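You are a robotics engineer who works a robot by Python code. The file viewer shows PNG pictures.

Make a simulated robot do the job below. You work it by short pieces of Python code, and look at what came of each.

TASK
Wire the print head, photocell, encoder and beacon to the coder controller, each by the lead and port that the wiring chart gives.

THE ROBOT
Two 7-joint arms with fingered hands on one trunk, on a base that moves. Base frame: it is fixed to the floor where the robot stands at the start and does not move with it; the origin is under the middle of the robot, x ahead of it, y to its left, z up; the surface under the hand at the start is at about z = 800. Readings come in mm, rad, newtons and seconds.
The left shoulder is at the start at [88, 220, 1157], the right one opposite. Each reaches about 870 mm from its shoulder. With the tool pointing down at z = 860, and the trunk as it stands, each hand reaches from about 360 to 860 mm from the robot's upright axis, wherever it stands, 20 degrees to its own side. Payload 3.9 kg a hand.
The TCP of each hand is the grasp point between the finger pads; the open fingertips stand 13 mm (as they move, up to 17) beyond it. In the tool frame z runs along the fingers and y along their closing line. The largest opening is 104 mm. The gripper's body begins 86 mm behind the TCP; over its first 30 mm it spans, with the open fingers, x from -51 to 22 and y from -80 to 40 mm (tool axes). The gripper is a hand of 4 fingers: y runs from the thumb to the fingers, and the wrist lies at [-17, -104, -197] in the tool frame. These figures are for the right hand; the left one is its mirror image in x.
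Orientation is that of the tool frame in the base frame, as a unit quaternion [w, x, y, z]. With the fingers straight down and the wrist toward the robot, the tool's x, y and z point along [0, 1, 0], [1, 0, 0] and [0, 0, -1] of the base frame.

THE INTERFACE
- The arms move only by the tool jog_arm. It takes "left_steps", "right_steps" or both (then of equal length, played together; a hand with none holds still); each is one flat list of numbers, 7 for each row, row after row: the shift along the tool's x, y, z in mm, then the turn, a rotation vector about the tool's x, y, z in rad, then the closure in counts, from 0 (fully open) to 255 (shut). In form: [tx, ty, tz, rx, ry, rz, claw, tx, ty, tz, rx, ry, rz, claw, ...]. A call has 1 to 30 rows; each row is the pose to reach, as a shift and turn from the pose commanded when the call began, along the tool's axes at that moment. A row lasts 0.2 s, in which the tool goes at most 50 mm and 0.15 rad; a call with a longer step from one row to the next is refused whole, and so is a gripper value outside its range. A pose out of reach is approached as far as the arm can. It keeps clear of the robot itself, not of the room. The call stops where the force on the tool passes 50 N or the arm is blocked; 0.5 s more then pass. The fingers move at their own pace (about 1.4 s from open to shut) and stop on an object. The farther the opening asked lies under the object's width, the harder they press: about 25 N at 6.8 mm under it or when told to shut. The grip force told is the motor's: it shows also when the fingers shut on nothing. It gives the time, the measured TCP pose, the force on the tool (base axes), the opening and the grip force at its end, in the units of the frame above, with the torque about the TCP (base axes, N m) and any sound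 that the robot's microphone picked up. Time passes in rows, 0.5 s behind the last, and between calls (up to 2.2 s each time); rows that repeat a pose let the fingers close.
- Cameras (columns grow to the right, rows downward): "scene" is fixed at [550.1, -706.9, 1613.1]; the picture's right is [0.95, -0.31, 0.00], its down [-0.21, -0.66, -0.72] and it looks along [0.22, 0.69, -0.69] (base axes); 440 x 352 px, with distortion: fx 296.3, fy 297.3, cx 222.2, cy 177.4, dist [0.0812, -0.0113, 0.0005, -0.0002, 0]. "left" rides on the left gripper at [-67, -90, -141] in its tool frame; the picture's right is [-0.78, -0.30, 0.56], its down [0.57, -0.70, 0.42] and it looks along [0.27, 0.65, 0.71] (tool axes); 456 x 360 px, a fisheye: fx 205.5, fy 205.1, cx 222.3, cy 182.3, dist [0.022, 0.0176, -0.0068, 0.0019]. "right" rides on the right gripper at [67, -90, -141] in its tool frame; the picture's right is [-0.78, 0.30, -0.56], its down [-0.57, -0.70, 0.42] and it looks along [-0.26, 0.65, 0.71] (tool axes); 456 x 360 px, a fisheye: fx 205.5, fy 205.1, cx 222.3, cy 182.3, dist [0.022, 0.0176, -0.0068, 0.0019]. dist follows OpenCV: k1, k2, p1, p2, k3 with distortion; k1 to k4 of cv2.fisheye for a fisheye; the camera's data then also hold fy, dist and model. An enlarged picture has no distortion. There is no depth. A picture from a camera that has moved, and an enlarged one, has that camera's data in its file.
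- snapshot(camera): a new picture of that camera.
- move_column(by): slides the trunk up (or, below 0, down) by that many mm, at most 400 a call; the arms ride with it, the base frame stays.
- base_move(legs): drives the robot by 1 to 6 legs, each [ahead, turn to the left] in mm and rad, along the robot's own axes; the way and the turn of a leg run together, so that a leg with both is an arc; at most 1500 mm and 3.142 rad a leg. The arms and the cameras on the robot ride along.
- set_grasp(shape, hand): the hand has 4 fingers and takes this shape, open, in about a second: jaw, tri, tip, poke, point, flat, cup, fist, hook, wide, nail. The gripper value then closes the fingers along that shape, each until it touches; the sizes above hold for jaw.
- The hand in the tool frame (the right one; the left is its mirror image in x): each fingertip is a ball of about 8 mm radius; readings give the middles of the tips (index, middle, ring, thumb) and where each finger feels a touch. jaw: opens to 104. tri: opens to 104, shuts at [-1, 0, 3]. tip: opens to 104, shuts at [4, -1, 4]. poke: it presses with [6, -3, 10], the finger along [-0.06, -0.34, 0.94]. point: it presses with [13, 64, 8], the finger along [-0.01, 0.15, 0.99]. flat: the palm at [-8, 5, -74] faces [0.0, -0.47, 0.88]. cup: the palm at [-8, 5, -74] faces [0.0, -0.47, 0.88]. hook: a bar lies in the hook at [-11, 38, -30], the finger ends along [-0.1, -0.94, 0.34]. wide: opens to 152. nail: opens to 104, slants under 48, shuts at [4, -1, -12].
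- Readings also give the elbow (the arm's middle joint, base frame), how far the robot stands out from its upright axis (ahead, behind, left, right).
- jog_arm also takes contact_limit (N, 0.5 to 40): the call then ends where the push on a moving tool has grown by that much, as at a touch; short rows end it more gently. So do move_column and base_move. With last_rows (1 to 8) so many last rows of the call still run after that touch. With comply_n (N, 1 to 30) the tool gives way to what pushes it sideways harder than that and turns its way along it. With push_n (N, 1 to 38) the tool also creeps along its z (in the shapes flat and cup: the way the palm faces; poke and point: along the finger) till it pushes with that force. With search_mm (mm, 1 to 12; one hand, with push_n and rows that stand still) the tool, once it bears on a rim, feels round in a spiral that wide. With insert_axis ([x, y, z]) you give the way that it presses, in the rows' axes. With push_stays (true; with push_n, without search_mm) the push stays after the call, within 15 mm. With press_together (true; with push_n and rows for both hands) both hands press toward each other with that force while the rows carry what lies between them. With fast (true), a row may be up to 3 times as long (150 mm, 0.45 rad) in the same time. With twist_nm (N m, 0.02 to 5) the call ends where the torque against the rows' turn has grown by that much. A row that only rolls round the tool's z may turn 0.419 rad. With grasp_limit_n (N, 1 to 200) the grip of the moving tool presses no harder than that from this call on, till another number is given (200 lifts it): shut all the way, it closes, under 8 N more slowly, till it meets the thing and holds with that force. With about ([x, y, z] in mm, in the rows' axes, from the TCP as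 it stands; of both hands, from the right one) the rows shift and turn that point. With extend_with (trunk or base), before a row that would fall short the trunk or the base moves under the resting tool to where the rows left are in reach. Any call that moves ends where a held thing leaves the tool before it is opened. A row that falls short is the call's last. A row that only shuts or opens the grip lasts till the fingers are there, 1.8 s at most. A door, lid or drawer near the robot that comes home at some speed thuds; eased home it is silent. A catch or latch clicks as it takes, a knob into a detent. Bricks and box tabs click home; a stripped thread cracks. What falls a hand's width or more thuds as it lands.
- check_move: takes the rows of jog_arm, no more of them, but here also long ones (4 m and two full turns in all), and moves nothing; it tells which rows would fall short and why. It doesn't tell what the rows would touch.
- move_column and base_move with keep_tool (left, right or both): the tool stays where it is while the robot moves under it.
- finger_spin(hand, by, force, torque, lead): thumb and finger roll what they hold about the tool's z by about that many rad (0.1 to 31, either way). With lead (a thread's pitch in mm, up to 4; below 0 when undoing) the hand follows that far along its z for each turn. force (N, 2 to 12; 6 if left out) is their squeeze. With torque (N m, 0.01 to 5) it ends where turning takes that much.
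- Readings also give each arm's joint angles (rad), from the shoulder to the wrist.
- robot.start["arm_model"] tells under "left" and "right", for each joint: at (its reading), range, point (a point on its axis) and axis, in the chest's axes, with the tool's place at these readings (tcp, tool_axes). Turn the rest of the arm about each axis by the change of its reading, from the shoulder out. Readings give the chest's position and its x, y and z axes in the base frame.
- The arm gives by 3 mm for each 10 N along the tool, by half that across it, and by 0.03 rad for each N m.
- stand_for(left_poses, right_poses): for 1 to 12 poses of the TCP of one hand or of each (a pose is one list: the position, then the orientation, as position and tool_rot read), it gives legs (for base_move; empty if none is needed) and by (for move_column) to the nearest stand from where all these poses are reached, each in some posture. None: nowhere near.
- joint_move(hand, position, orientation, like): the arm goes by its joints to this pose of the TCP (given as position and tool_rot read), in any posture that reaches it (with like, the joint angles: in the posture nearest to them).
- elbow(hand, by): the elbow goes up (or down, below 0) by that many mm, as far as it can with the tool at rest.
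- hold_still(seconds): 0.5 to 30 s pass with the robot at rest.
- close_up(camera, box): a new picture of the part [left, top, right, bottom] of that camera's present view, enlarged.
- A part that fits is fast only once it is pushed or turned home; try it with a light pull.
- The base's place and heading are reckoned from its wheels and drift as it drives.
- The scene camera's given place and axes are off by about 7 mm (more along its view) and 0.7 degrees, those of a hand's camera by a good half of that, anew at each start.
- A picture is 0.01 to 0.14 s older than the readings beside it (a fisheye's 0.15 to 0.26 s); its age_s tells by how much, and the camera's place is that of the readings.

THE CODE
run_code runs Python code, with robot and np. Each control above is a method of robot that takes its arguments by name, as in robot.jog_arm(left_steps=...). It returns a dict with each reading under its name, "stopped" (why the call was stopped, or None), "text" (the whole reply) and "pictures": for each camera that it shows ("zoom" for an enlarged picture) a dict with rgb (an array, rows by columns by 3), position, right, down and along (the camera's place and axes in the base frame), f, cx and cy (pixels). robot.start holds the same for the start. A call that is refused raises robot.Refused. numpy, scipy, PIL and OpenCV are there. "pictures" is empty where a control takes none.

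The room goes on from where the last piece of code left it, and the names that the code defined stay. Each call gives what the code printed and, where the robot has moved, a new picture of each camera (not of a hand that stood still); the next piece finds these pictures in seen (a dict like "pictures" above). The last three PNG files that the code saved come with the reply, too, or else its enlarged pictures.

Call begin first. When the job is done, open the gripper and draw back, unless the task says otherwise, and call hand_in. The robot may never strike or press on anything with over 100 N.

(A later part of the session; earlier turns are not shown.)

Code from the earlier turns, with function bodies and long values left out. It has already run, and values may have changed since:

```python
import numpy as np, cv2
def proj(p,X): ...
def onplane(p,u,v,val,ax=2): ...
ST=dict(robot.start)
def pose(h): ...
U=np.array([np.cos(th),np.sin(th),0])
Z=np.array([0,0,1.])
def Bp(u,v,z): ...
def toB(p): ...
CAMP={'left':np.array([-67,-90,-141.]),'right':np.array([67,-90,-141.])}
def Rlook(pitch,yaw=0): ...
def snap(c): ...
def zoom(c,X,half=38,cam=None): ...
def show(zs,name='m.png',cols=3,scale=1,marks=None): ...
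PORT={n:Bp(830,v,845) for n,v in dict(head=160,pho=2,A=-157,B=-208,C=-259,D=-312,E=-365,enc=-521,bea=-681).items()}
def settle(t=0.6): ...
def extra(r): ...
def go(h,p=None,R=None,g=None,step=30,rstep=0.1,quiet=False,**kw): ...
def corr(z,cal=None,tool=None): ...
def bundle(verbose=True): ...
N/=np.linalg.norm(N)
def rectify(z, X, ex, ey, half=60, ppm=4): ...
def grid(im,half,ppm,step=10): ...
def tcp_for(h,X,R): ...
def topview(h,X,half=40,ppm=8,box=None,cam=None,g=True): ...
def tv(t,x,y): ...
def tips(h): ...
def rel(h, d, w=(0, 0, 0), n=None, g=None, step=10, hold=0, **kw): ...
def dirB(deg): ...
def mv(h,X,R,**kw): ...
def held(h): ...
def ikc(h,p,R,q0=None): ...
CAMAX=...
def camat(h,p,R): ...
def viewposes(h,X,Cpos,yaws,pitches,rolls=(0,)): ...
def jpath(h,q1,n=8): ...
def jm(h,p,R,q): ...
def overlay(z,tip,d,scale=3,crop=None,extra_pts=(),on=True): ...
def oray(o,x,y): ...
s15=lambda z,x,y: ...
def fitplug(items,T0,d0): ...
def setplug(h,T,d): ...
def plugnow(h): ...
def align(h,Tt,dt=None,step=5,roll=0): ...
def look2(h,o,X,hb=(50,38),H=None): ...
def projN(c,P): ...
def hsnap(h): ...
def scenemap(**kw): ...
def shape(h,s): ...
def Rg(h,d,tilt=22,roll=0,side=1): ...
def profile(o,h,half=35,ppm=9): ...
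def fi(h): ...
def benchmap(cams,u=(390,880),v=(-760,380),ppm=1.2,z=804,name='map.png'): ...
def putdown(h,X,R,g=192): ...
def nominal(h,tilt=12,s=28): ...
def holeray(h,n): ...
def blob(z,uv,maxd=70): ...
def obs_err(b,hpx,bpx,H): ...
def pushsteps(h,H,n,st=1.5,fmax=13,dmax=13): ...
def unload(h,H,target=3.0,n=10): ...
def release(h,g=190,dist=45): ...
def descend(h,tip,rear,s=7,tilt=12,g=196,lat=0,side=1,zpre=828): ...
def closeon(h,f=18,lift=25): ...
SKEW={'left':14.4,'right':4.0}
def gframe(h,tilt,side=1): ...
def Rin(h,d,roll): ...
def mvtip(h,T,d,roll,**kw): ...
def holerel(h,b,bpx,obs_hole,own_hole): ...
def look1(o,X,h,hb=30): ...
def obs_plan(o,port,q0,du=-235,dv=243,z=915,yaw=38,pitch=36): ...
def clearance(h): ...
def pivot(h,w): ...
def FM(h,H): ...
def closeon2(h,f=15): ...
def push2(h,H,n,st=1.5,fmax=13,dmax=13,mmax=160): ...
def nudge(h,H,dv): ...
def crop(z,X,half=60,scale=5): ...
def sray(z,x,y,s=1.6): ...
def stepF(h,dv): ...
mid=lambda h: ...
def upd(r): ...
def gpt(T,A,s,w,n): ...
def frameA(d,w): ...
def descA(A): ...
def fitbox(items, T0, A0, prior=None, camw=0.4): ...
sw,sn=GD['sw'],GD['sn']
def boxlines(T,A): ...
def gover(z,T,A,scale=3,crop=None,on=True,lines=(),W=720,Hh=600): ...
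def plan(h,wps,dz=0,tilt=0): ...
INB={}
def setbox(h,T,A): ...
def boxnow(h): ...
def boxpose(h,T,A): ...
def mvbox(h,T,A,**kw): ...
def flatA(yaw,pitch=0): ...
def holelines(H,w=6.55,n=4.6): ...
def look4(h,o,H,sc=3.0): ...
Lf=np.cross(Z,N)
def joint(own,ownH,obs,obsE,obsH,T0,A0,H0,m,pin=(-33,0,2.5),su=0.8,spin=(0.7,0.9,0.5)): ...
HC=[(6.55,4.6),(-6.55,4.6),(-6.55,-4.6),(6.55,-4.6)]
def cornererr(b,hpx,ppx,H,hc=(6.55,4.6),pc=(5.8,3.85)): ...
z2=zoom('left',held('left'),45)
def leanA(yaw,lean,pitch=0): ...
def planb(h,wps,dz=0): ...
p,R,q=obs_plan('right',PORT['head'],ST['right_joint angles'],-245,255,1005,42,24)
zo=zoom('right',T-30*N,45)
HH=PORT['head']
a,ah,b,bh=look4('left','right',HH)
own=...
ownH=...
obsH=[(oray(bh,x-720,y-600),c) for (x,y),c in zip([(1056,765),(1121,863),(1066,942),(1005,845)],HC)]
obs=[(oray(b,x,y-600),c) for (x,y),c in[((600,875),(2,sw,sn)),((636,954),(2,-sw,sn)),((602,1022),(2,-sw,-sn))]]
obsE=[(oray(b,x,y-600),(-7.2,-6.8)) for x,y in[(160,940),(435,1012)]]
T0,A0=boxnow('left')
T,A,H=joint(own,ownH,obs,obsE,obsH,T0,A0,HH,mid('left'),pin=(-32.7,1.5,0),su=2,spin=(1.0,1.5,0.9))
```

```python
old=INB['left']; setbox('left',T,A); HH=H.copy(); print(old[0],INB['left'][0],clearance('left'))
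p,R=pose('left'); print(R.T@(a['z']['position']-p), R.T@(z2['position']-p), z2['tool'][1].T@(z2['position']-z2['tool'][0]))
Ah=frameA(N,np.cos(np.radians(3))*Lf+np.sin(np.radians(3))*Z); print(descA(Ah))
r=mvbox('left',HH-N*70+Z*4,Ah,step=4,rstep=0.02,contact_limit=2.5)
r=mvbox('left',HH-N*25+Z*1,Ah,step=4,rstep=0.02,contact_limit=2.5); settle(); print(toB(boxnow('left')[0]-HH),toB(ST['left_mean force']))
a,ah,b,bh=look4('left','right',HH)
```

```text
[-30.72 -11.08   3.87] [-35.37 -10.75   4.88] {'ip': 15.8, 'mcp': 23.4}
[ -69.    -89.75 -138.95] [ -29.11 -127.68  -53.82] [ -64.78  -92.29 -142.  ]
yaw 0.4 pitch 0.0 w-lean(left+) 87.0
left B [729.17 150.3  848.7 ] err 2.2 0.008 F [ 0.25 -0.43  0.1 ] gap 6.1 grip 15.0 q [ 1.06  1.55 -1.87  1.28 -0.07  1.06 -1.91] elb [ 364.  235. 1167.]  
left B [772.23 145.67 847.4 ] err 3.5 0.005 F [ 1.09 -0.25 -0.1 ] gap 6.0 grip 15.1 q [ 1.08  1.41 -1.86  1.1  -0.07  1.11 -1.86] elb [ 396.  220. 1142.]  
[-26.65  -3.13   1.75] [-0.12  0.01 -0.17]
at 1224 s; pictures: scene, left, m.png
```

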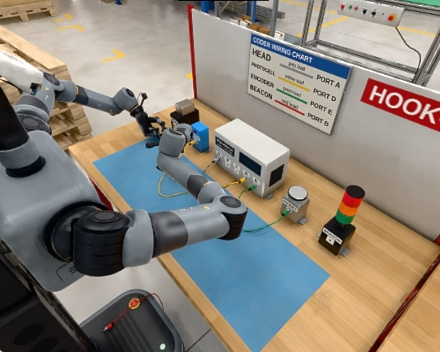

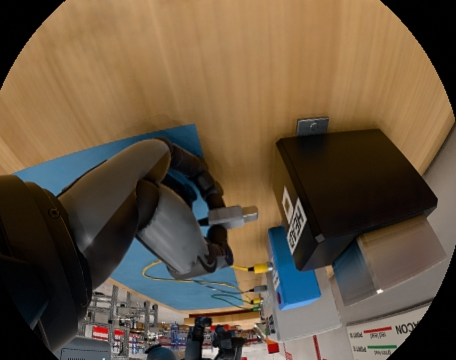

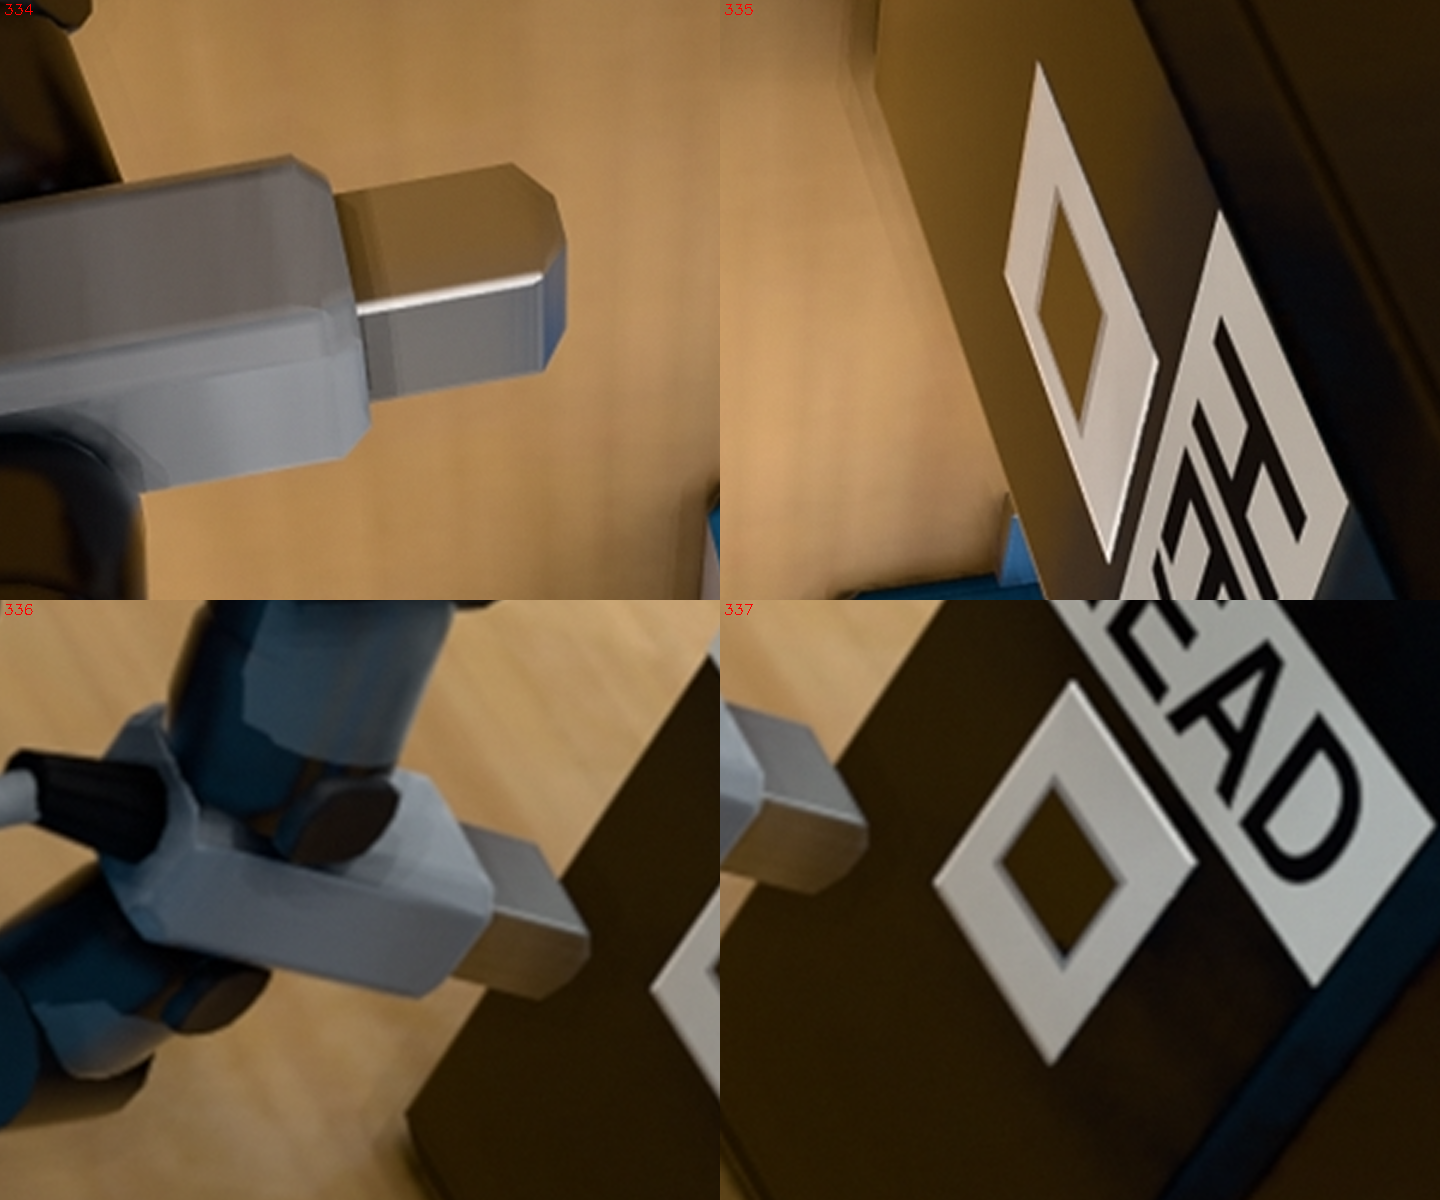

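```python
def toolcam(h):
    c=snap(h); Rc=np.c_[c['right'],c['down'],c['along']]; R=Rc@CAMAX[h].T; u,_,vt=np.linalg.svd(R); R=u@vt; return np.array(c['position'])-R@CAMP[h],R
def midcam(h):
    p,R=toolcam(h); f=np.array(ST[h+'_fingertips']); return p+R@(0.5*(f[0]+f[3]))
print(toB(midcam('left')),toB(mid('left')))
PL=[(12.05,12.05),(-12.05,12.05),(-12.05,-12.05),(12.05,-12.05)]
own=[(oray(a,x,y),c) for (x,y),c in[((513,163),(2,sw,-sn)),((543,275),(2,sw,sn)),((335,194),(13,sw,-sn)),((358,311),(13,sw,sn)),((543,371),(2,-sw,sn)),((370,402),(13,-sw,sn))]]
ownH=[(oray(ah,x-720,y),c) for (x,y),c in zip([(1103,314),(1079,424),(1040,313),(1058,198),(1159,363),(1109,564),(1004,273),(1038,60)],HC+PL)]
obsH=[(oray(bh,x-720,y-600),c) for (x,y),c in zip([(1054,783),(1119,881),(1064,960),(1003,863),(1072,679),(1198,861),(1051,1067),(932,882)],HC+PL)]
obs=[(oray(b,x,y-600),c) for (x,y),c in[((535,843),(2,sw,sn)),((582,937),(2,-sw,sn)),((538,998),(2,-sw,-sn))]]
obsE=[(oray(b,x,y-600),(-7.2,-6.8)) for x,y in[(160,944),(415,997)]]
T0,A0=boxnow('left'); T,A,H=joint(own,ownH,obs,obsE,obsH,T0,A0,HH,midcam('left'),pin=(-34.5,1,0),su=2,spin=(1.5,1.5,1.0))
```

```text
[773.28 158.53 852.09] [770.87 158.59 851.77]
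tip [807.47 159.26 851.08] yaw 1.2 pitch -1.7 w-lean(left+) 86.9 H [832.96 161.08 850.04] off [ 2.38 -1.   -1.19] pinch [-34.22   0.     0.02] rms 0.46 tip-H [-25.5   -1.65   1.05]
at 1224 s; pictures: none, as the robot has not moved
```

```python
setbox('left',T,A); HH=H.copy()
r=rel('left',N*18.5+Lf*1.65-Z*0.5,step=2,contact_limit=2); settle(); print(toB(boxnow('left')[0]-HH),toB(ST['left_mean force']))
def look2g(h,o,H,sa=2.4,sb=3.5):
    T,A=boxnow(h); zl=zoom(h,T-3*N,38); zo=zoom(o,T-3*N,30); a=gover(zl,T,A,sa,crop=T-3*N,on=False); b=gover(zo,T,A,sb,crop=T-3*N,on=False); show([a,b]); return a,b
a,b=look2g('left','right',HH)
```

```text
left B [790.56 148.58 847.  ] F [ 0.16 -1.16 -0.3 ] gap 6.0 grip 15.8  
[-7.15  1.1   0.65] [-0.12  0.36 -0.25]
at 1227 s; pictures: scene, left, m.png
```

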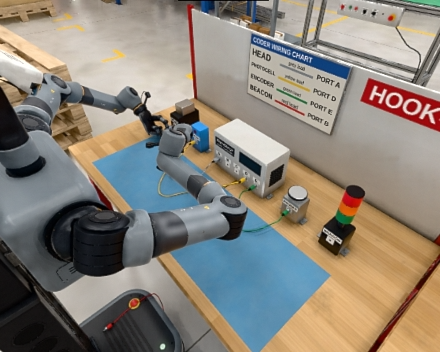

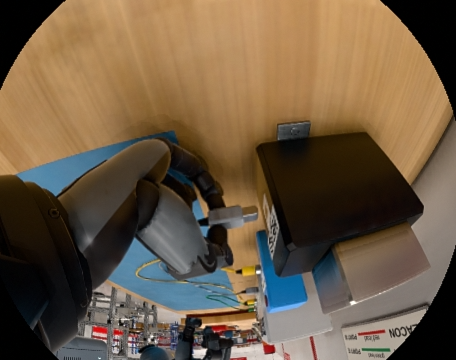

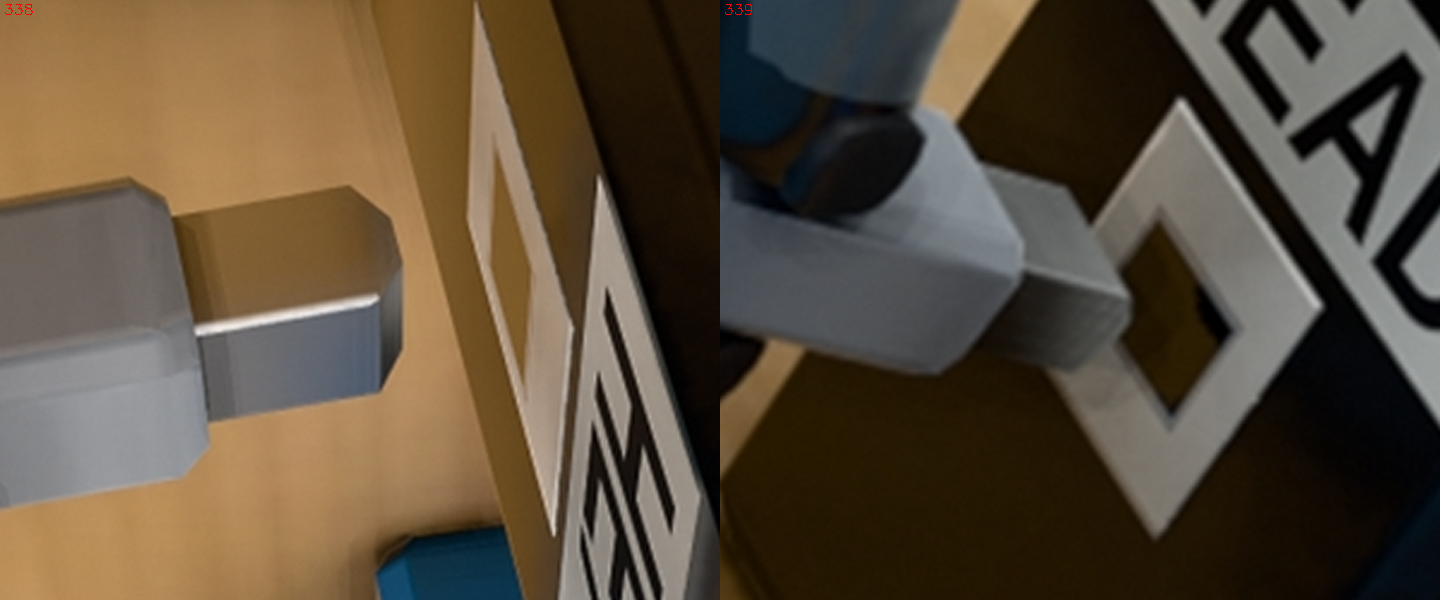

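```python
own=[(oray(a,x,y),c) for (x,y),c in[((349,185),(2,sw,-sn)),((380,297),(2,sw,sn)),((172,217),(13,sw,-sn)),((196,333),(13,sw,sn)),((381,392),(2,-sw,sn)),((209,422),(13,-sw,sn))]]
ownH=[(oray(a,x,y),c) for (x,y),c in zip([(531,273),(525,388),(490,262),(495,147),(574,326),(555,537),(468,216)],HC+PL[:3])]
obsH=[(oray(b,x-720,y),c) for (x,y),c in zip([(1160,218),(1234,329),(1171,418),(1180,96),(1323,307),(1156,540)],HC[:3]+PL[:3])]
obs=[(oray(b,x-720,y),c) for (x,y),c in[((1065,186),(2,sw,sn)),((1122,295),(2,-sw,sn)),((1072,370),(2,-sw,-sn))]]
obsE=[(oray(b,x-720,y),(-7.2,-6.8)) for x,y in[(775,343),(930,374)]]
T0,A0=boxnow('left'); T,A,H=joint(own,ownH,obs,obsE,obsH,T0,A0,HH,midcam('left'),pin=(-34.5,1,0),su=2,spin=(1.5,1.5,1.0))
```

```text
tip [825.24 162.7  850.22] yaw 1.7 pitch -1.5 w-lean(left+) 86.9 H [832.52 161.61 849.53] off [ 1.35 -1.01 -1.27] pinch [-34.17  -0.35  -0.25] rms 0.46 tip-H [-7.27  1.14  0.69]
at 1227 s; pictures: none, as the robot has not moved
```

```python
setbox('left',T,A); HH=H.copy()
r=rel('left',N*4-Lf*1.2-Z*0.4,step=1,contact_limit=2); settle(); print(toB(boxnow('left')[0]-HH),toB(ST['left_mean force']))
r=rel('left',N*7,step=0.8,contact_limit=2.5); settle(); print(toB(boxnow('left')[0]-HH),toB(ST['left_mean force'])); fi('left')
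a,b=look2g('left','right',HH)
```

```text
left B [796.   146.79 846.9 ] F [ 0.76 -0.76 -1.1 ] gap 6.1 grip 15.0  
[-1.74 -0.76  0.81] [-0.02 -0.33 -0.15]
left B [800.96 147.71 845.9 ] F [-1.31 -0.53 -1.7 ] gap 6.8 grip 15.2  
[ 3.4   0.11 -0.21] [-2.21 -0.2  -1.88]
   tips [-8.3, 8.1, -11.8] [0.8, -16.0, -13.4] touch [[-4.3, 3.3, -7.4], None, None, [-0.9, -9.9, -10.9]]
at 1232 s; pictures: scene, left, m.png
```

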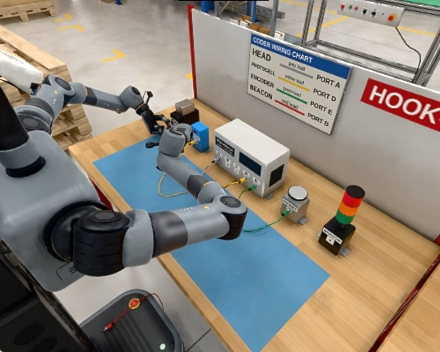

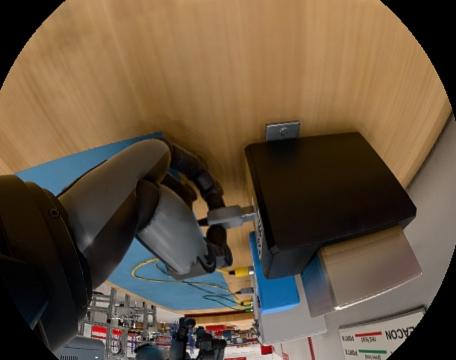

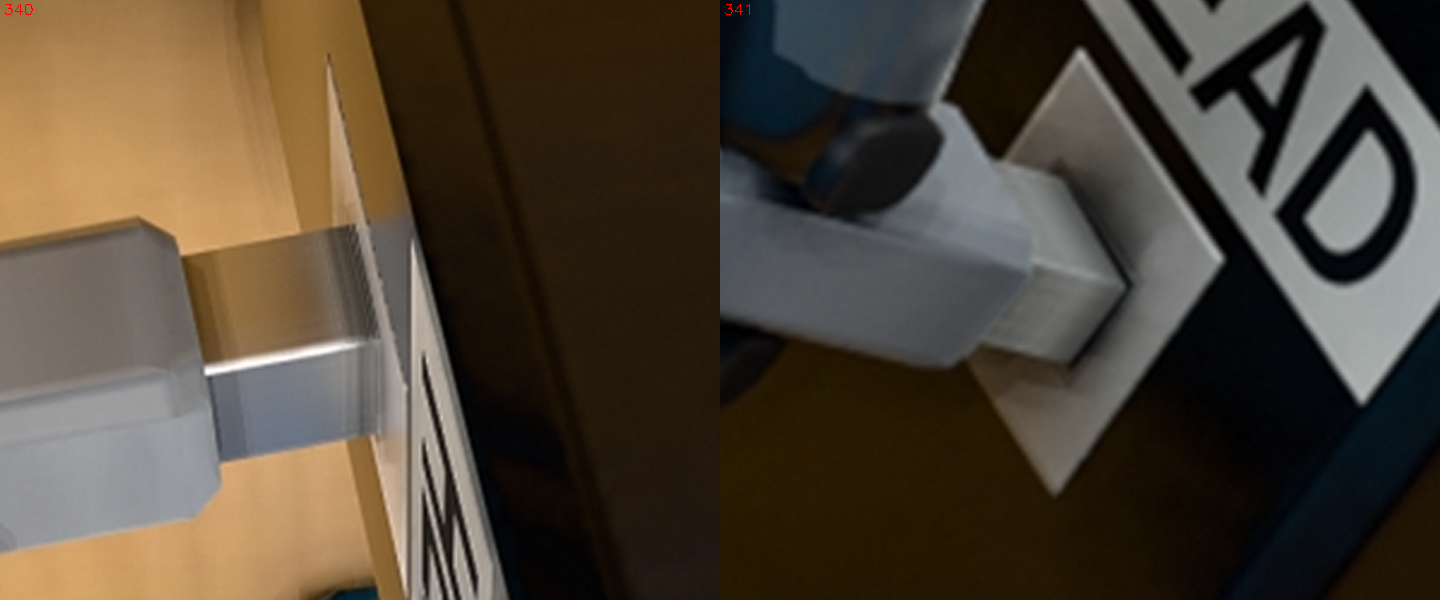

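```python
r=nudge('left',HH,-Z*0.7)
r=rel('left',[0,0,0],n=1,g=255,hold=3,grasp_limit_n=22); print(toB(ST['left_mean force'])); fi('left')
pushsteps('left',HH,6,st=1.5,fmax=12,dmax=16); fi('left')
a,b=look2g('left','right',HH)
```

```text
tip-H [ 4.28 -0.02  1.04] F [-2.73 -0.23 -1.15] M [  1. -12. -12.] gap 6.6 grip 14.8  
left B [802.15 147.2  847.5 ] F [-2.72 -1.01 -0.7 ] gap 6.5 grip 21.6  
[-2.34 -0.03 -0.8 ]
   tips [-8.3, 8.1, -11.8] [0.8, -16.0, -13.4] touch [[-3.7, 2.9, -7.8], None, None, [-1.1, -10.2, -10.2]]
tip-H [ 4.54 -0.27  1.09] F [-4.1  -1.21 -0.34] gap 6.5 grip 21.9  
tip-H [ 4.77 -0.27  0.78] F [-6.52 -1.51 -0.22] gap 6.5 grip 22.1  
tip-H [ 5.06 -0.61  0.38] F [-7.67 -1.36  0.22] gap 6.5 grip 21.4  
tip-H [ 7.66  0.12 -1.02] F [-7.39 -0.97 -0.05] gap 6.5 grip 22.2  
tip-H [ 9.3  -0.94  0.32] F [-9.55 -1.73  0.28] gap 6.5 grip 22.1  
tip-H [ 9.52 -0.87  0.09] F [-10.51  -1.46   0.67] gap 6.5 grip 22.1  
   tips [-8.3, 8.1, -11.8] [0.8, -16.0, -13.4] touch [[-3.9, 3.7, -7.8], None, None, [-1.4, -10.4, -8.4]]
at 1241 s; pictures: scene, left, m.png
```

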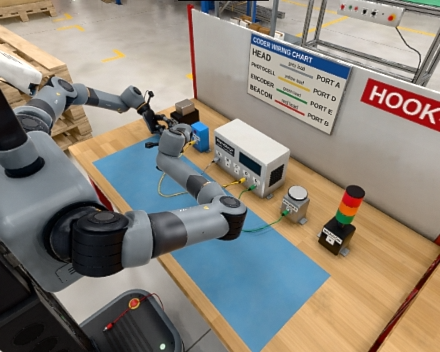

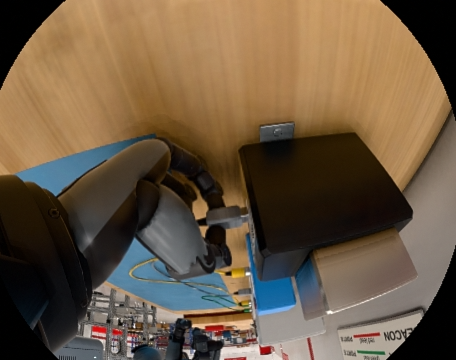

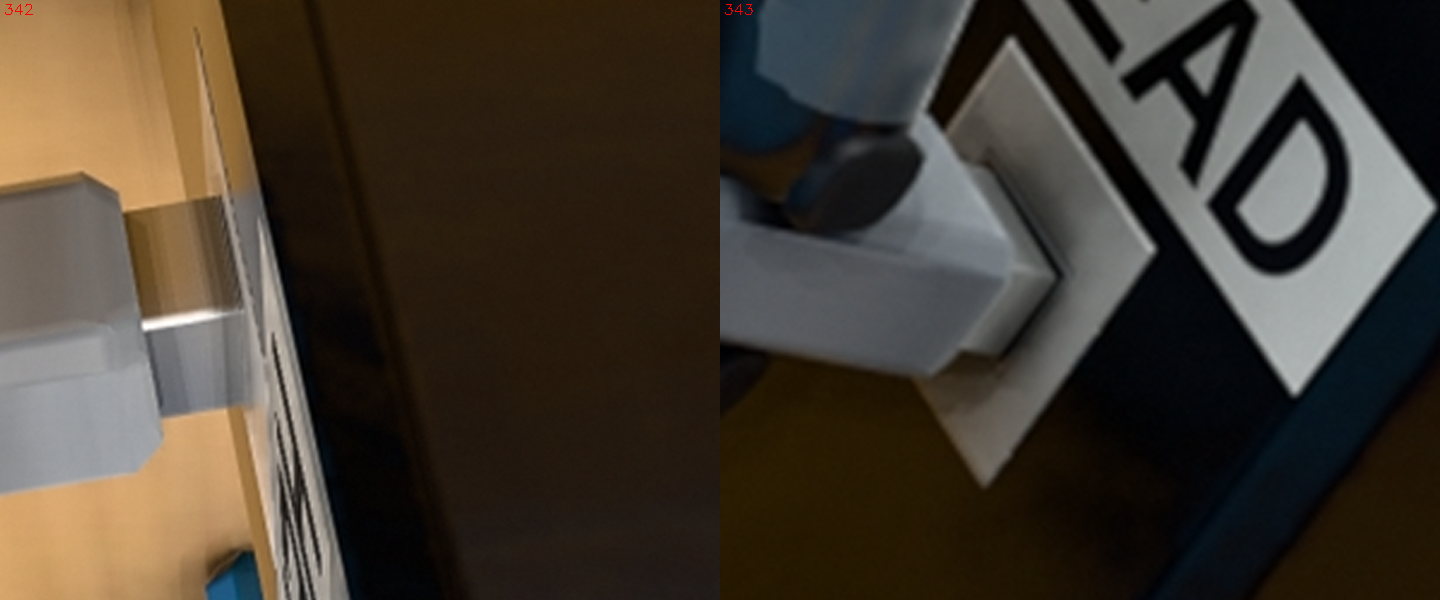

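```python
pushsteps('left',HH,7,st=1.5,fmax=17,dmax=18); fi('left')
a,b=look2g('left','right',HH)
```

```text
tip-H [10.02 -0.44 -0.91] F [-11.96  -1.98   0.58] gap 6.6 grip 21.8  
tip-H [10.5  -0.1  -1.01] F [-13.32  -1.86   1.19] gap 6.6 grip 22.0  
tip-H [12.36  0.19  0.39] F [-15.69  -1.58   1.64] gap 6.8 grip 21.9  
tip-H [12.97 -0.15 -0.78] F [-15.62  -1.61   1.79] gap 6.5 grip 22.0  
tip-H [16.24  1.39 -1.38] F [-13.73  -1.44  -0.41] gap 6.5 grip 21.8  
tip-H [16.17  1.36 -0.94] F [-13.21  -0.92   1.95] gap 6.5 grip 22.4  ['heard: snap']
   tips [-8.3, 8.1, -11.8] [1.3, -13.3, -14.0] touch [[-5.7, 4.5, -10.6], None, None, [0.7, -9.3, -13.0]]
at 1249 s; pictures: scene, left, m.png
```

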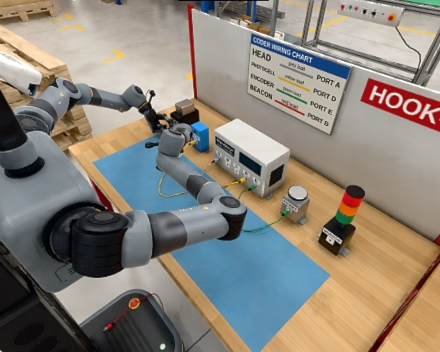

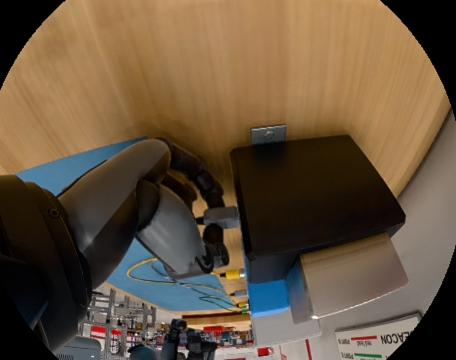

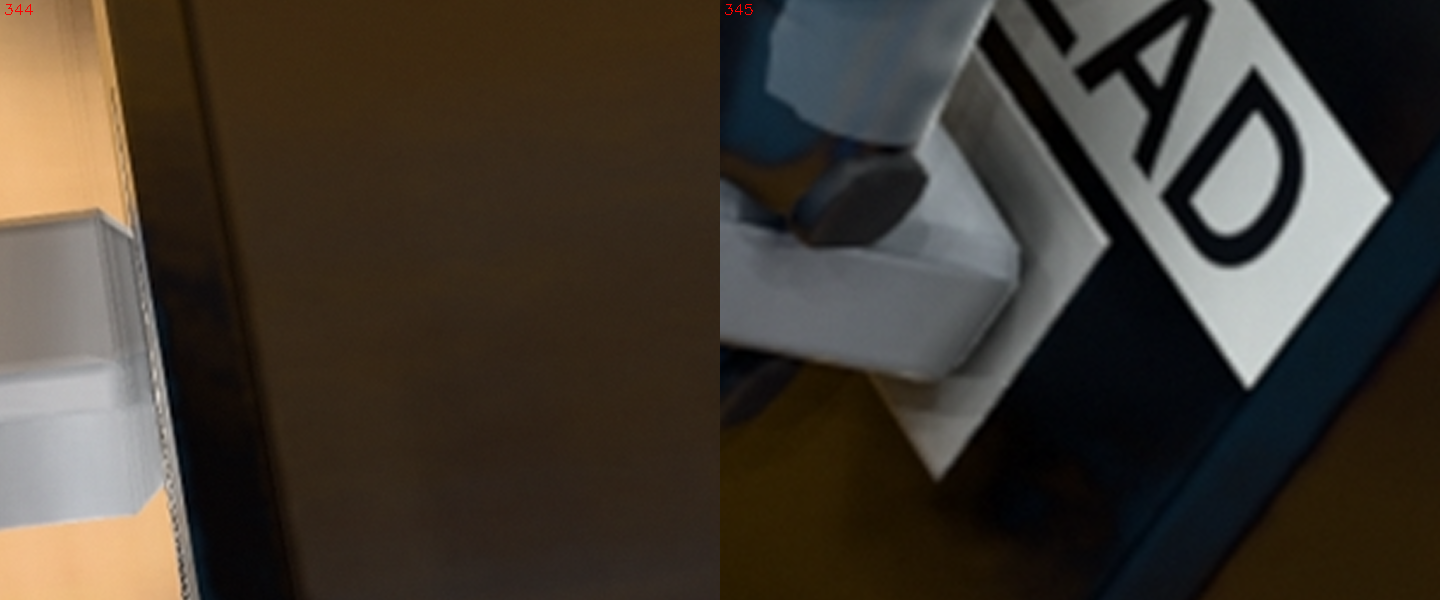

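```python
unload('left',HH,3.0)
r=rel('left',N*1.0,n=1,hold=2,grasp_limit_n=8); print(toB(ST['left_mean force']))
r=rel('left',[0,0,0],n=1,g=255,hold=2,grasp_limit_n=3); print(toB(ST['left_mean force']))
r=rel('left',-N*1+Z*1.5,n=1,g=218,hold=3); print(toB(ST['left_mean force'])); fi('left')
r=rel('left',Lf*22-N*7+Z*0.5,step=2,contact_limit=3); settle(); print(toB(ST['left_mean force']))
a,b=look2g('left','right',HH)
```

```text
back -2.0 tip-H [15.97  1.44 -0.74] F [-10.58  -0.88   1.08] 
 back -2.0 tip-H [15.6   1.22 -0.61] F [-6.83 -0.37  0.55] 
 back -2.0 tip-H [15.51 -0.89 -0.95] F [-4.07  0.32  0.63] 
 back -1.8 tip-H [14.67  0.29  0.5 ] F [-1.01  0.2   0.38] 
 back -1.0 tip-H [14.27  0.36  0.6 ] F [2.89 0.55 0.68] 
left B [812.15 147.92 846.8 ] F [ 0.7  -0.41  1.3 ] gap 7.1 grip 8.8  
[ 0.56 -0.2   0.94]
left B [812.23 148.11 847.  ] F [ 0.66 -0.5   1.5 ] gap 7.3 grip 2.9  
[ 0.73 -0.13  0.97]
left B [812.34 146.86 848.3 ] F [ 3.1  -0.13  3.9 ] gap 13.1 grip 0.0  
[2.01 0.32 2.3 ]
   tips [-8.6, 12.4, -12.3] [0.2, -18.1, -12.8] touch [[-12.6, 52.0, -33.7], None, None, None]
left B [805.12 167.58 848.8 ] F [-0.18 -0.68  3.1 ] gap 13.0 grip 0.1  
[-0.06 -1.31  3.7 ]
at 1263 s; pictures: scene, left, m.png
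```

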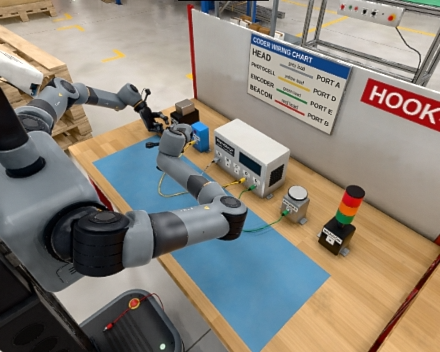

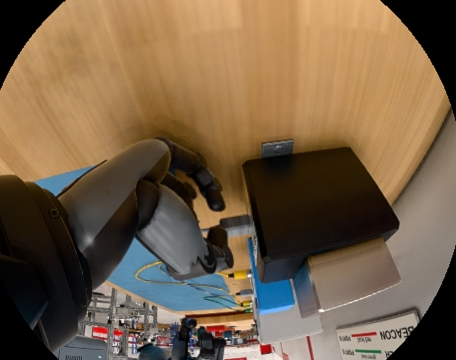

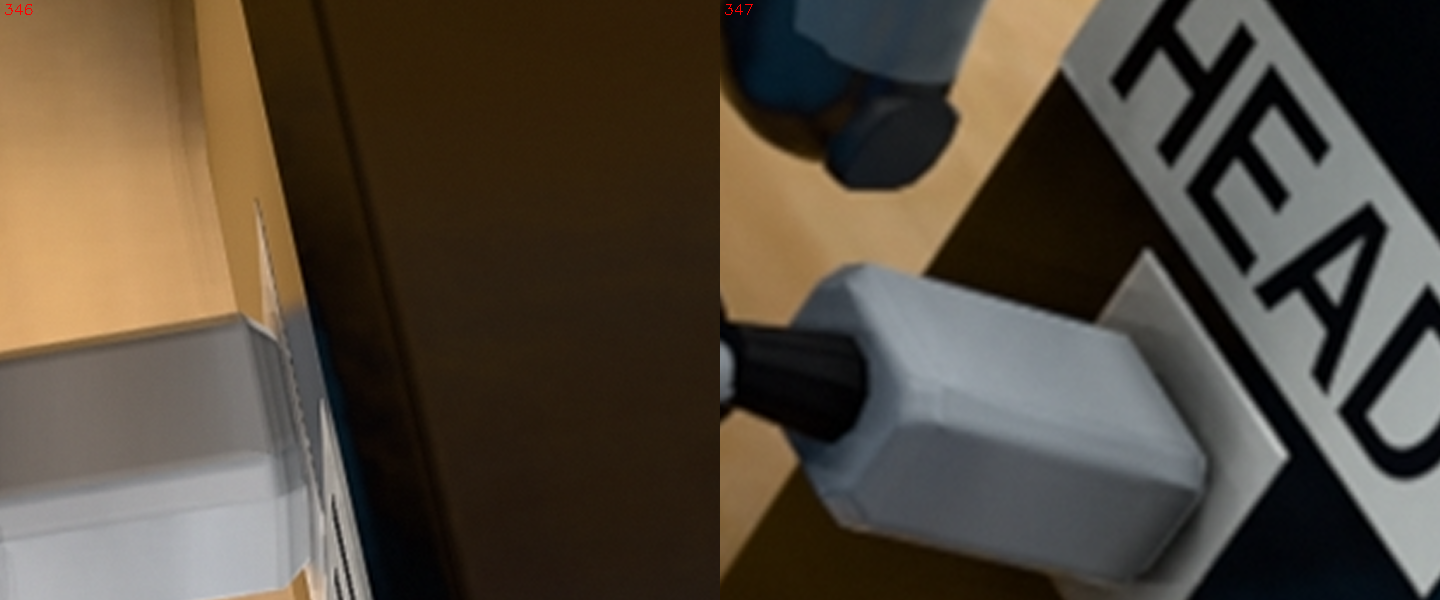

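```python
r=rel('left',Lf*15+Z*5-N*5,step=3,contact_limit=4)
r=rel('left',Lf*15+Z*70-N*70,step=15)
SKEW['left']=3; SKEW['right']=3
r=rel('right',Z*70-U*30,step=20)
r=go('right',Bp(700,-400,1000),Rlook(24,25),step=30)
plan('left',[((680,150,980),20,-45),((660,100,980),-10,0)],tilt=12)
r=mv('left',Bp(680,150,980),Rg('left',dirB(20),12,-45),step=25)
r=upd(robot.move_column(by=100))
z=robot.close_up(camera='scene',box=[60,220,220,352])['pictures']['zoom']; show([{'rgb':z['rgb']}],scale=2); print(ST['stands out'],ST['robot x, y, heading'])
```

```text
left B [799.14 184.07 852.4 ] F [ 0.13 -0.71 -0.3 ] gap 15.5 grip 0.3  
left B [728.99 198.36 922.8 ] F [ 0.16 -0.39 -0.1 ] gap 15.9 grip 0.1  
right B [705.19 -50.6  983.9 ] F [-0.83  0.35  0.9 ] gap 26.4 grip 0.1  
right B [ 699.46 -399.56  998.6 ] err 1.6 0.004 F [0.3  0.96 0.7 ] gap 26.4 grip 0.1 q [ 0.15  0.41 -0.19  2.51  0.39 -1.42  0.22] elb [ 341. -590.  874.]  
(680, 150, 980) 20 -45 [ 0.77  1.91 -0.9   1.76 -1.24  1.23 -0.96] 0.0 0.66 elb [ 283.  237. 1231.] wr [ 616.  173. 1181.]
(660, 100, 980) -10 0 [ 1.43  1.7  -1.38  2.13 -2.    1.67 -0.91] 0.0 0.34 elb [ 346.  228. 1231.] wr [ 589.   -1. 1153.]
left B [682.95 144.76 971.9 ] err 4.2 0.010 F [ 0.77 -0.22  0.6 ] gap 15.9 grip 0.0 q [ 1.57  1.91 -1.72  1.77 -1.27  1.23 -0.96] elb [ 284.  236. 1239.]  
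[549.0, 244.0, 568.0, 395.0] [275.9, -164.6, 0.424]
at 1276 s; pictures: scene, right, left, m.png
```

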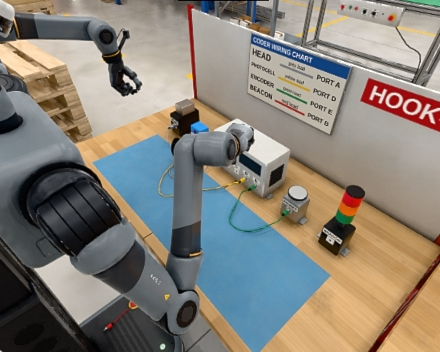

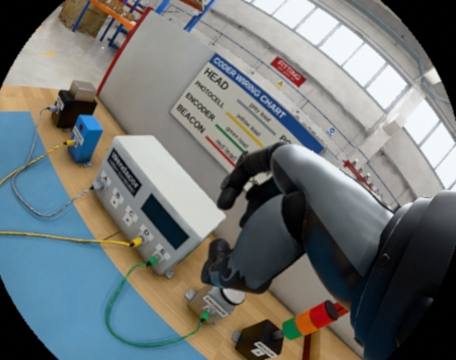

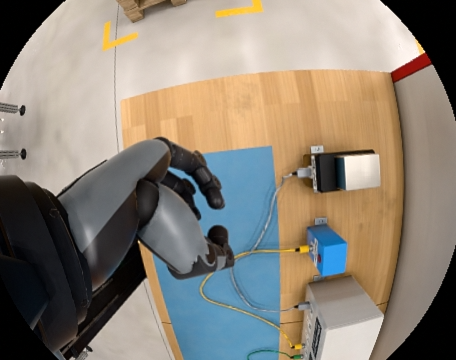

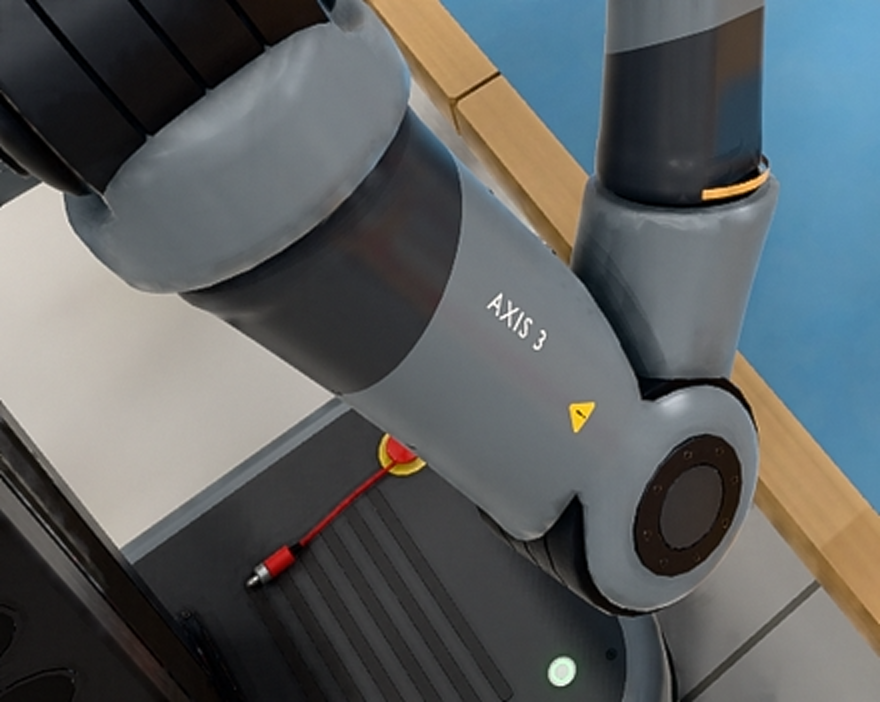

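```python
def bmove(legs,**kw):
    r=upd(robot.base_move(legs=legs,**kw)); x,y,hd=r['robot x, y, heading']; print('robot',toB([x,y,0])[:2].round(),'hdg rel %.1f'%np.degrees(hd-np.arctan2(U[1],U[0])),r['stopped'] or '',extra(r) or ''); return r
zs=[]
for s_ in (50,70):
    r=bmove([[-s_,0]]); zs.append({'rgb':robot.close_up(camera='scene',box=[70,240,210,352])['pictures']['zoom']['rgb']})
show(zs,scale=1.7)
```

```text
robot [ 137. -263.] hdg rel 1.1  
robot [  65. -263.] hdg rel 1.1
at 1280 s; pictures: scene, right, left, m.png
```

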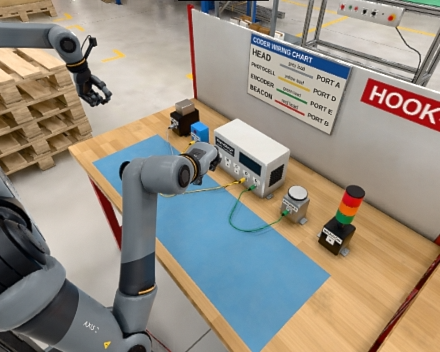

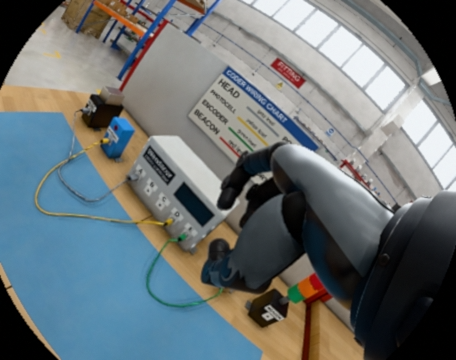

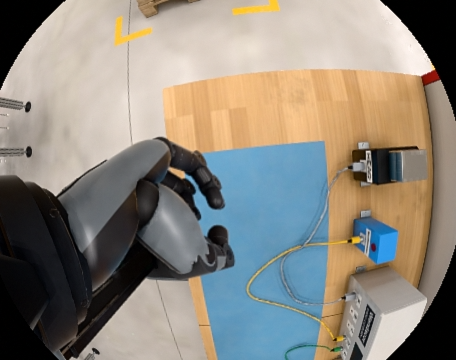

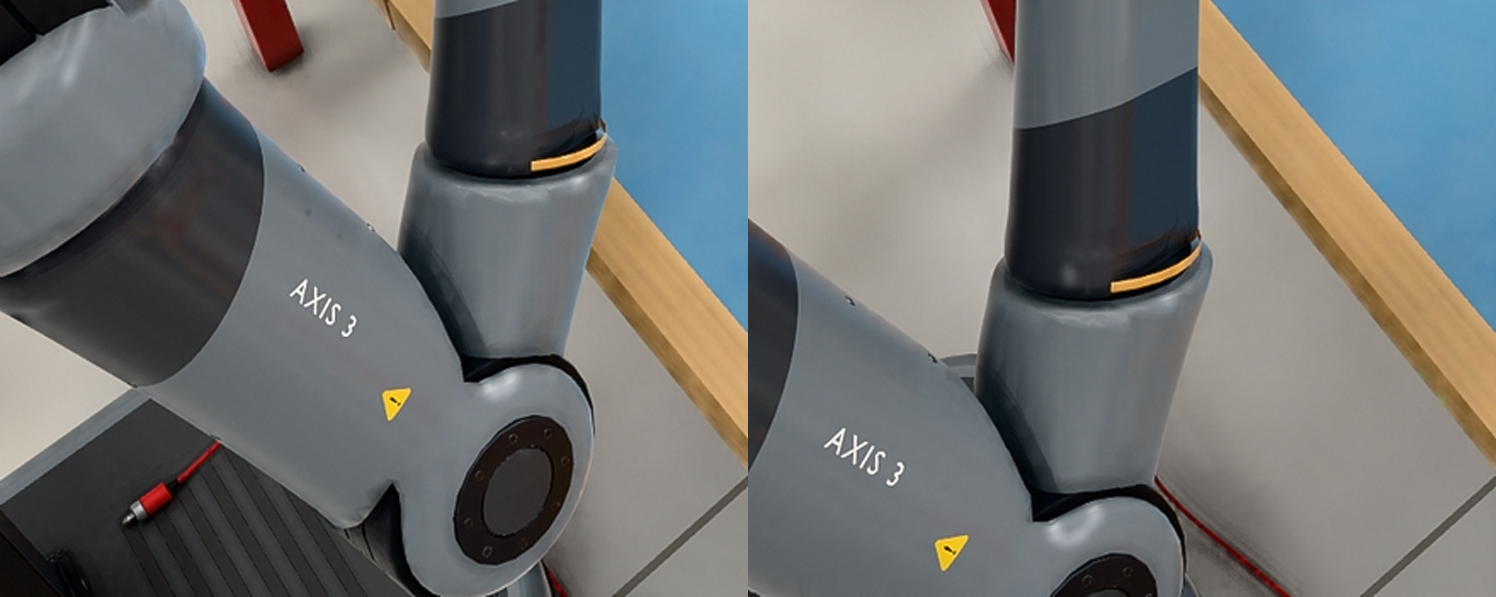

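```python
r=bmove([[-150,0]]); r=bmove([[-150,0]])
x,y,hd=ST['robot x, y, heading']; b0=toB([x,y,0])
p=Bp(b0[0]+560,b0[1]-250,1000); R=Rlook(0,20); print(ikc('right',p,R),proj(camat('right',p,R),Bp(b0[0]+400,-250,0)))
r=go('right',p,R,step=25); settle()
c=hsnap('right'); z=zoom('right',Bp(b0[0]+380,-250,0),70,c); show([z],scale=2)
```

```text
robot [ -91. -266.] hdg rel 1.4  
robot [-241. -270.] hdg rel 1.3  
q [ 0.25  0.93 -0.2   2.15  0.85 -1.34  0.35] err 0.0 margin 0.37 elbow [ -69. -714. 1072.] [ 56.58 248.28]
right B [ 319.04 -520.8   998.8 ] err 1.7 0.002 F [-0.42 -0.47  0.  ] gap 26.4 grip 0.0 q [ 0.25  0.53 -0.04  2.12  0.62 -1.59  0.1 ] elb [ -60. -629.  999.]
at 1290 s; pictures: scene, right, left, m.png
```

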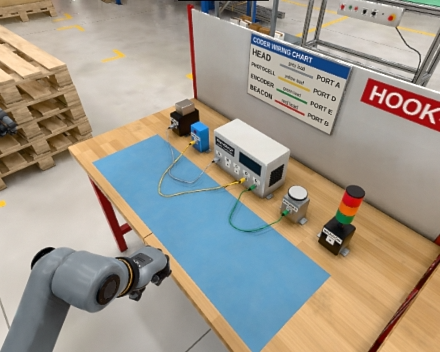

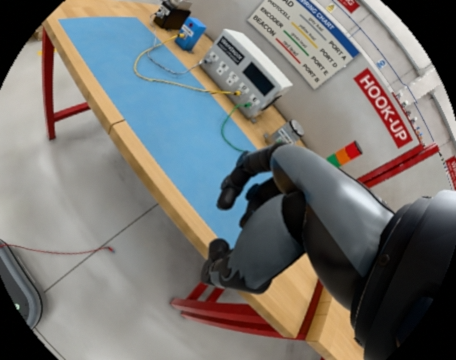

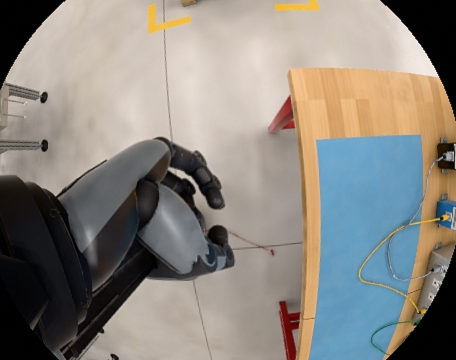

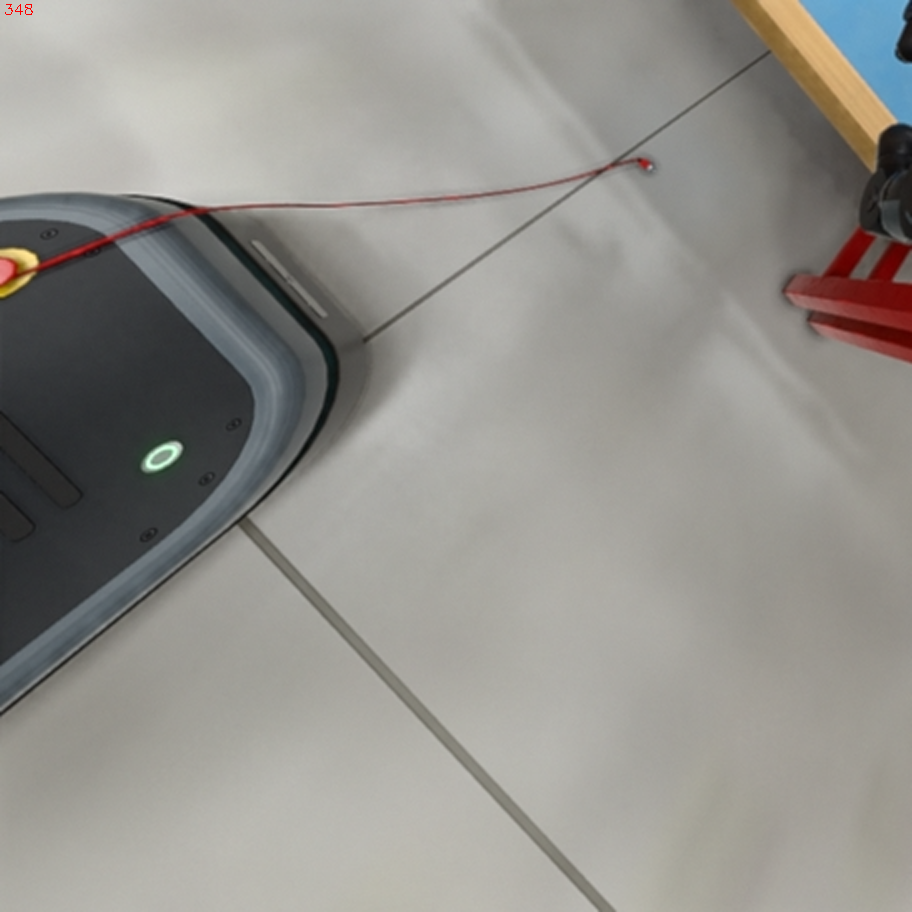

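```python
Xf=onplane(corr(z),646/2,163/2,7); print(toB(Xf))
zs=[]
for i in range(2):
    r=bmove([[-90,0]]); x,y,hd=ST['robot x, y, heading']; b0=toB([x,y,0])
    zs.append(zoom('right',Bp(b0[0]+380,-250,0),75))
show(zs,scale=1.7)
```

```text
[ 406.64 -418.7     7.  ]
robot [-334. -273.] hdg rel 1.4  
robot [-424. -274.] hdg rel 1.3
at 1295 s; pictures: scene, right, left, m.png
```

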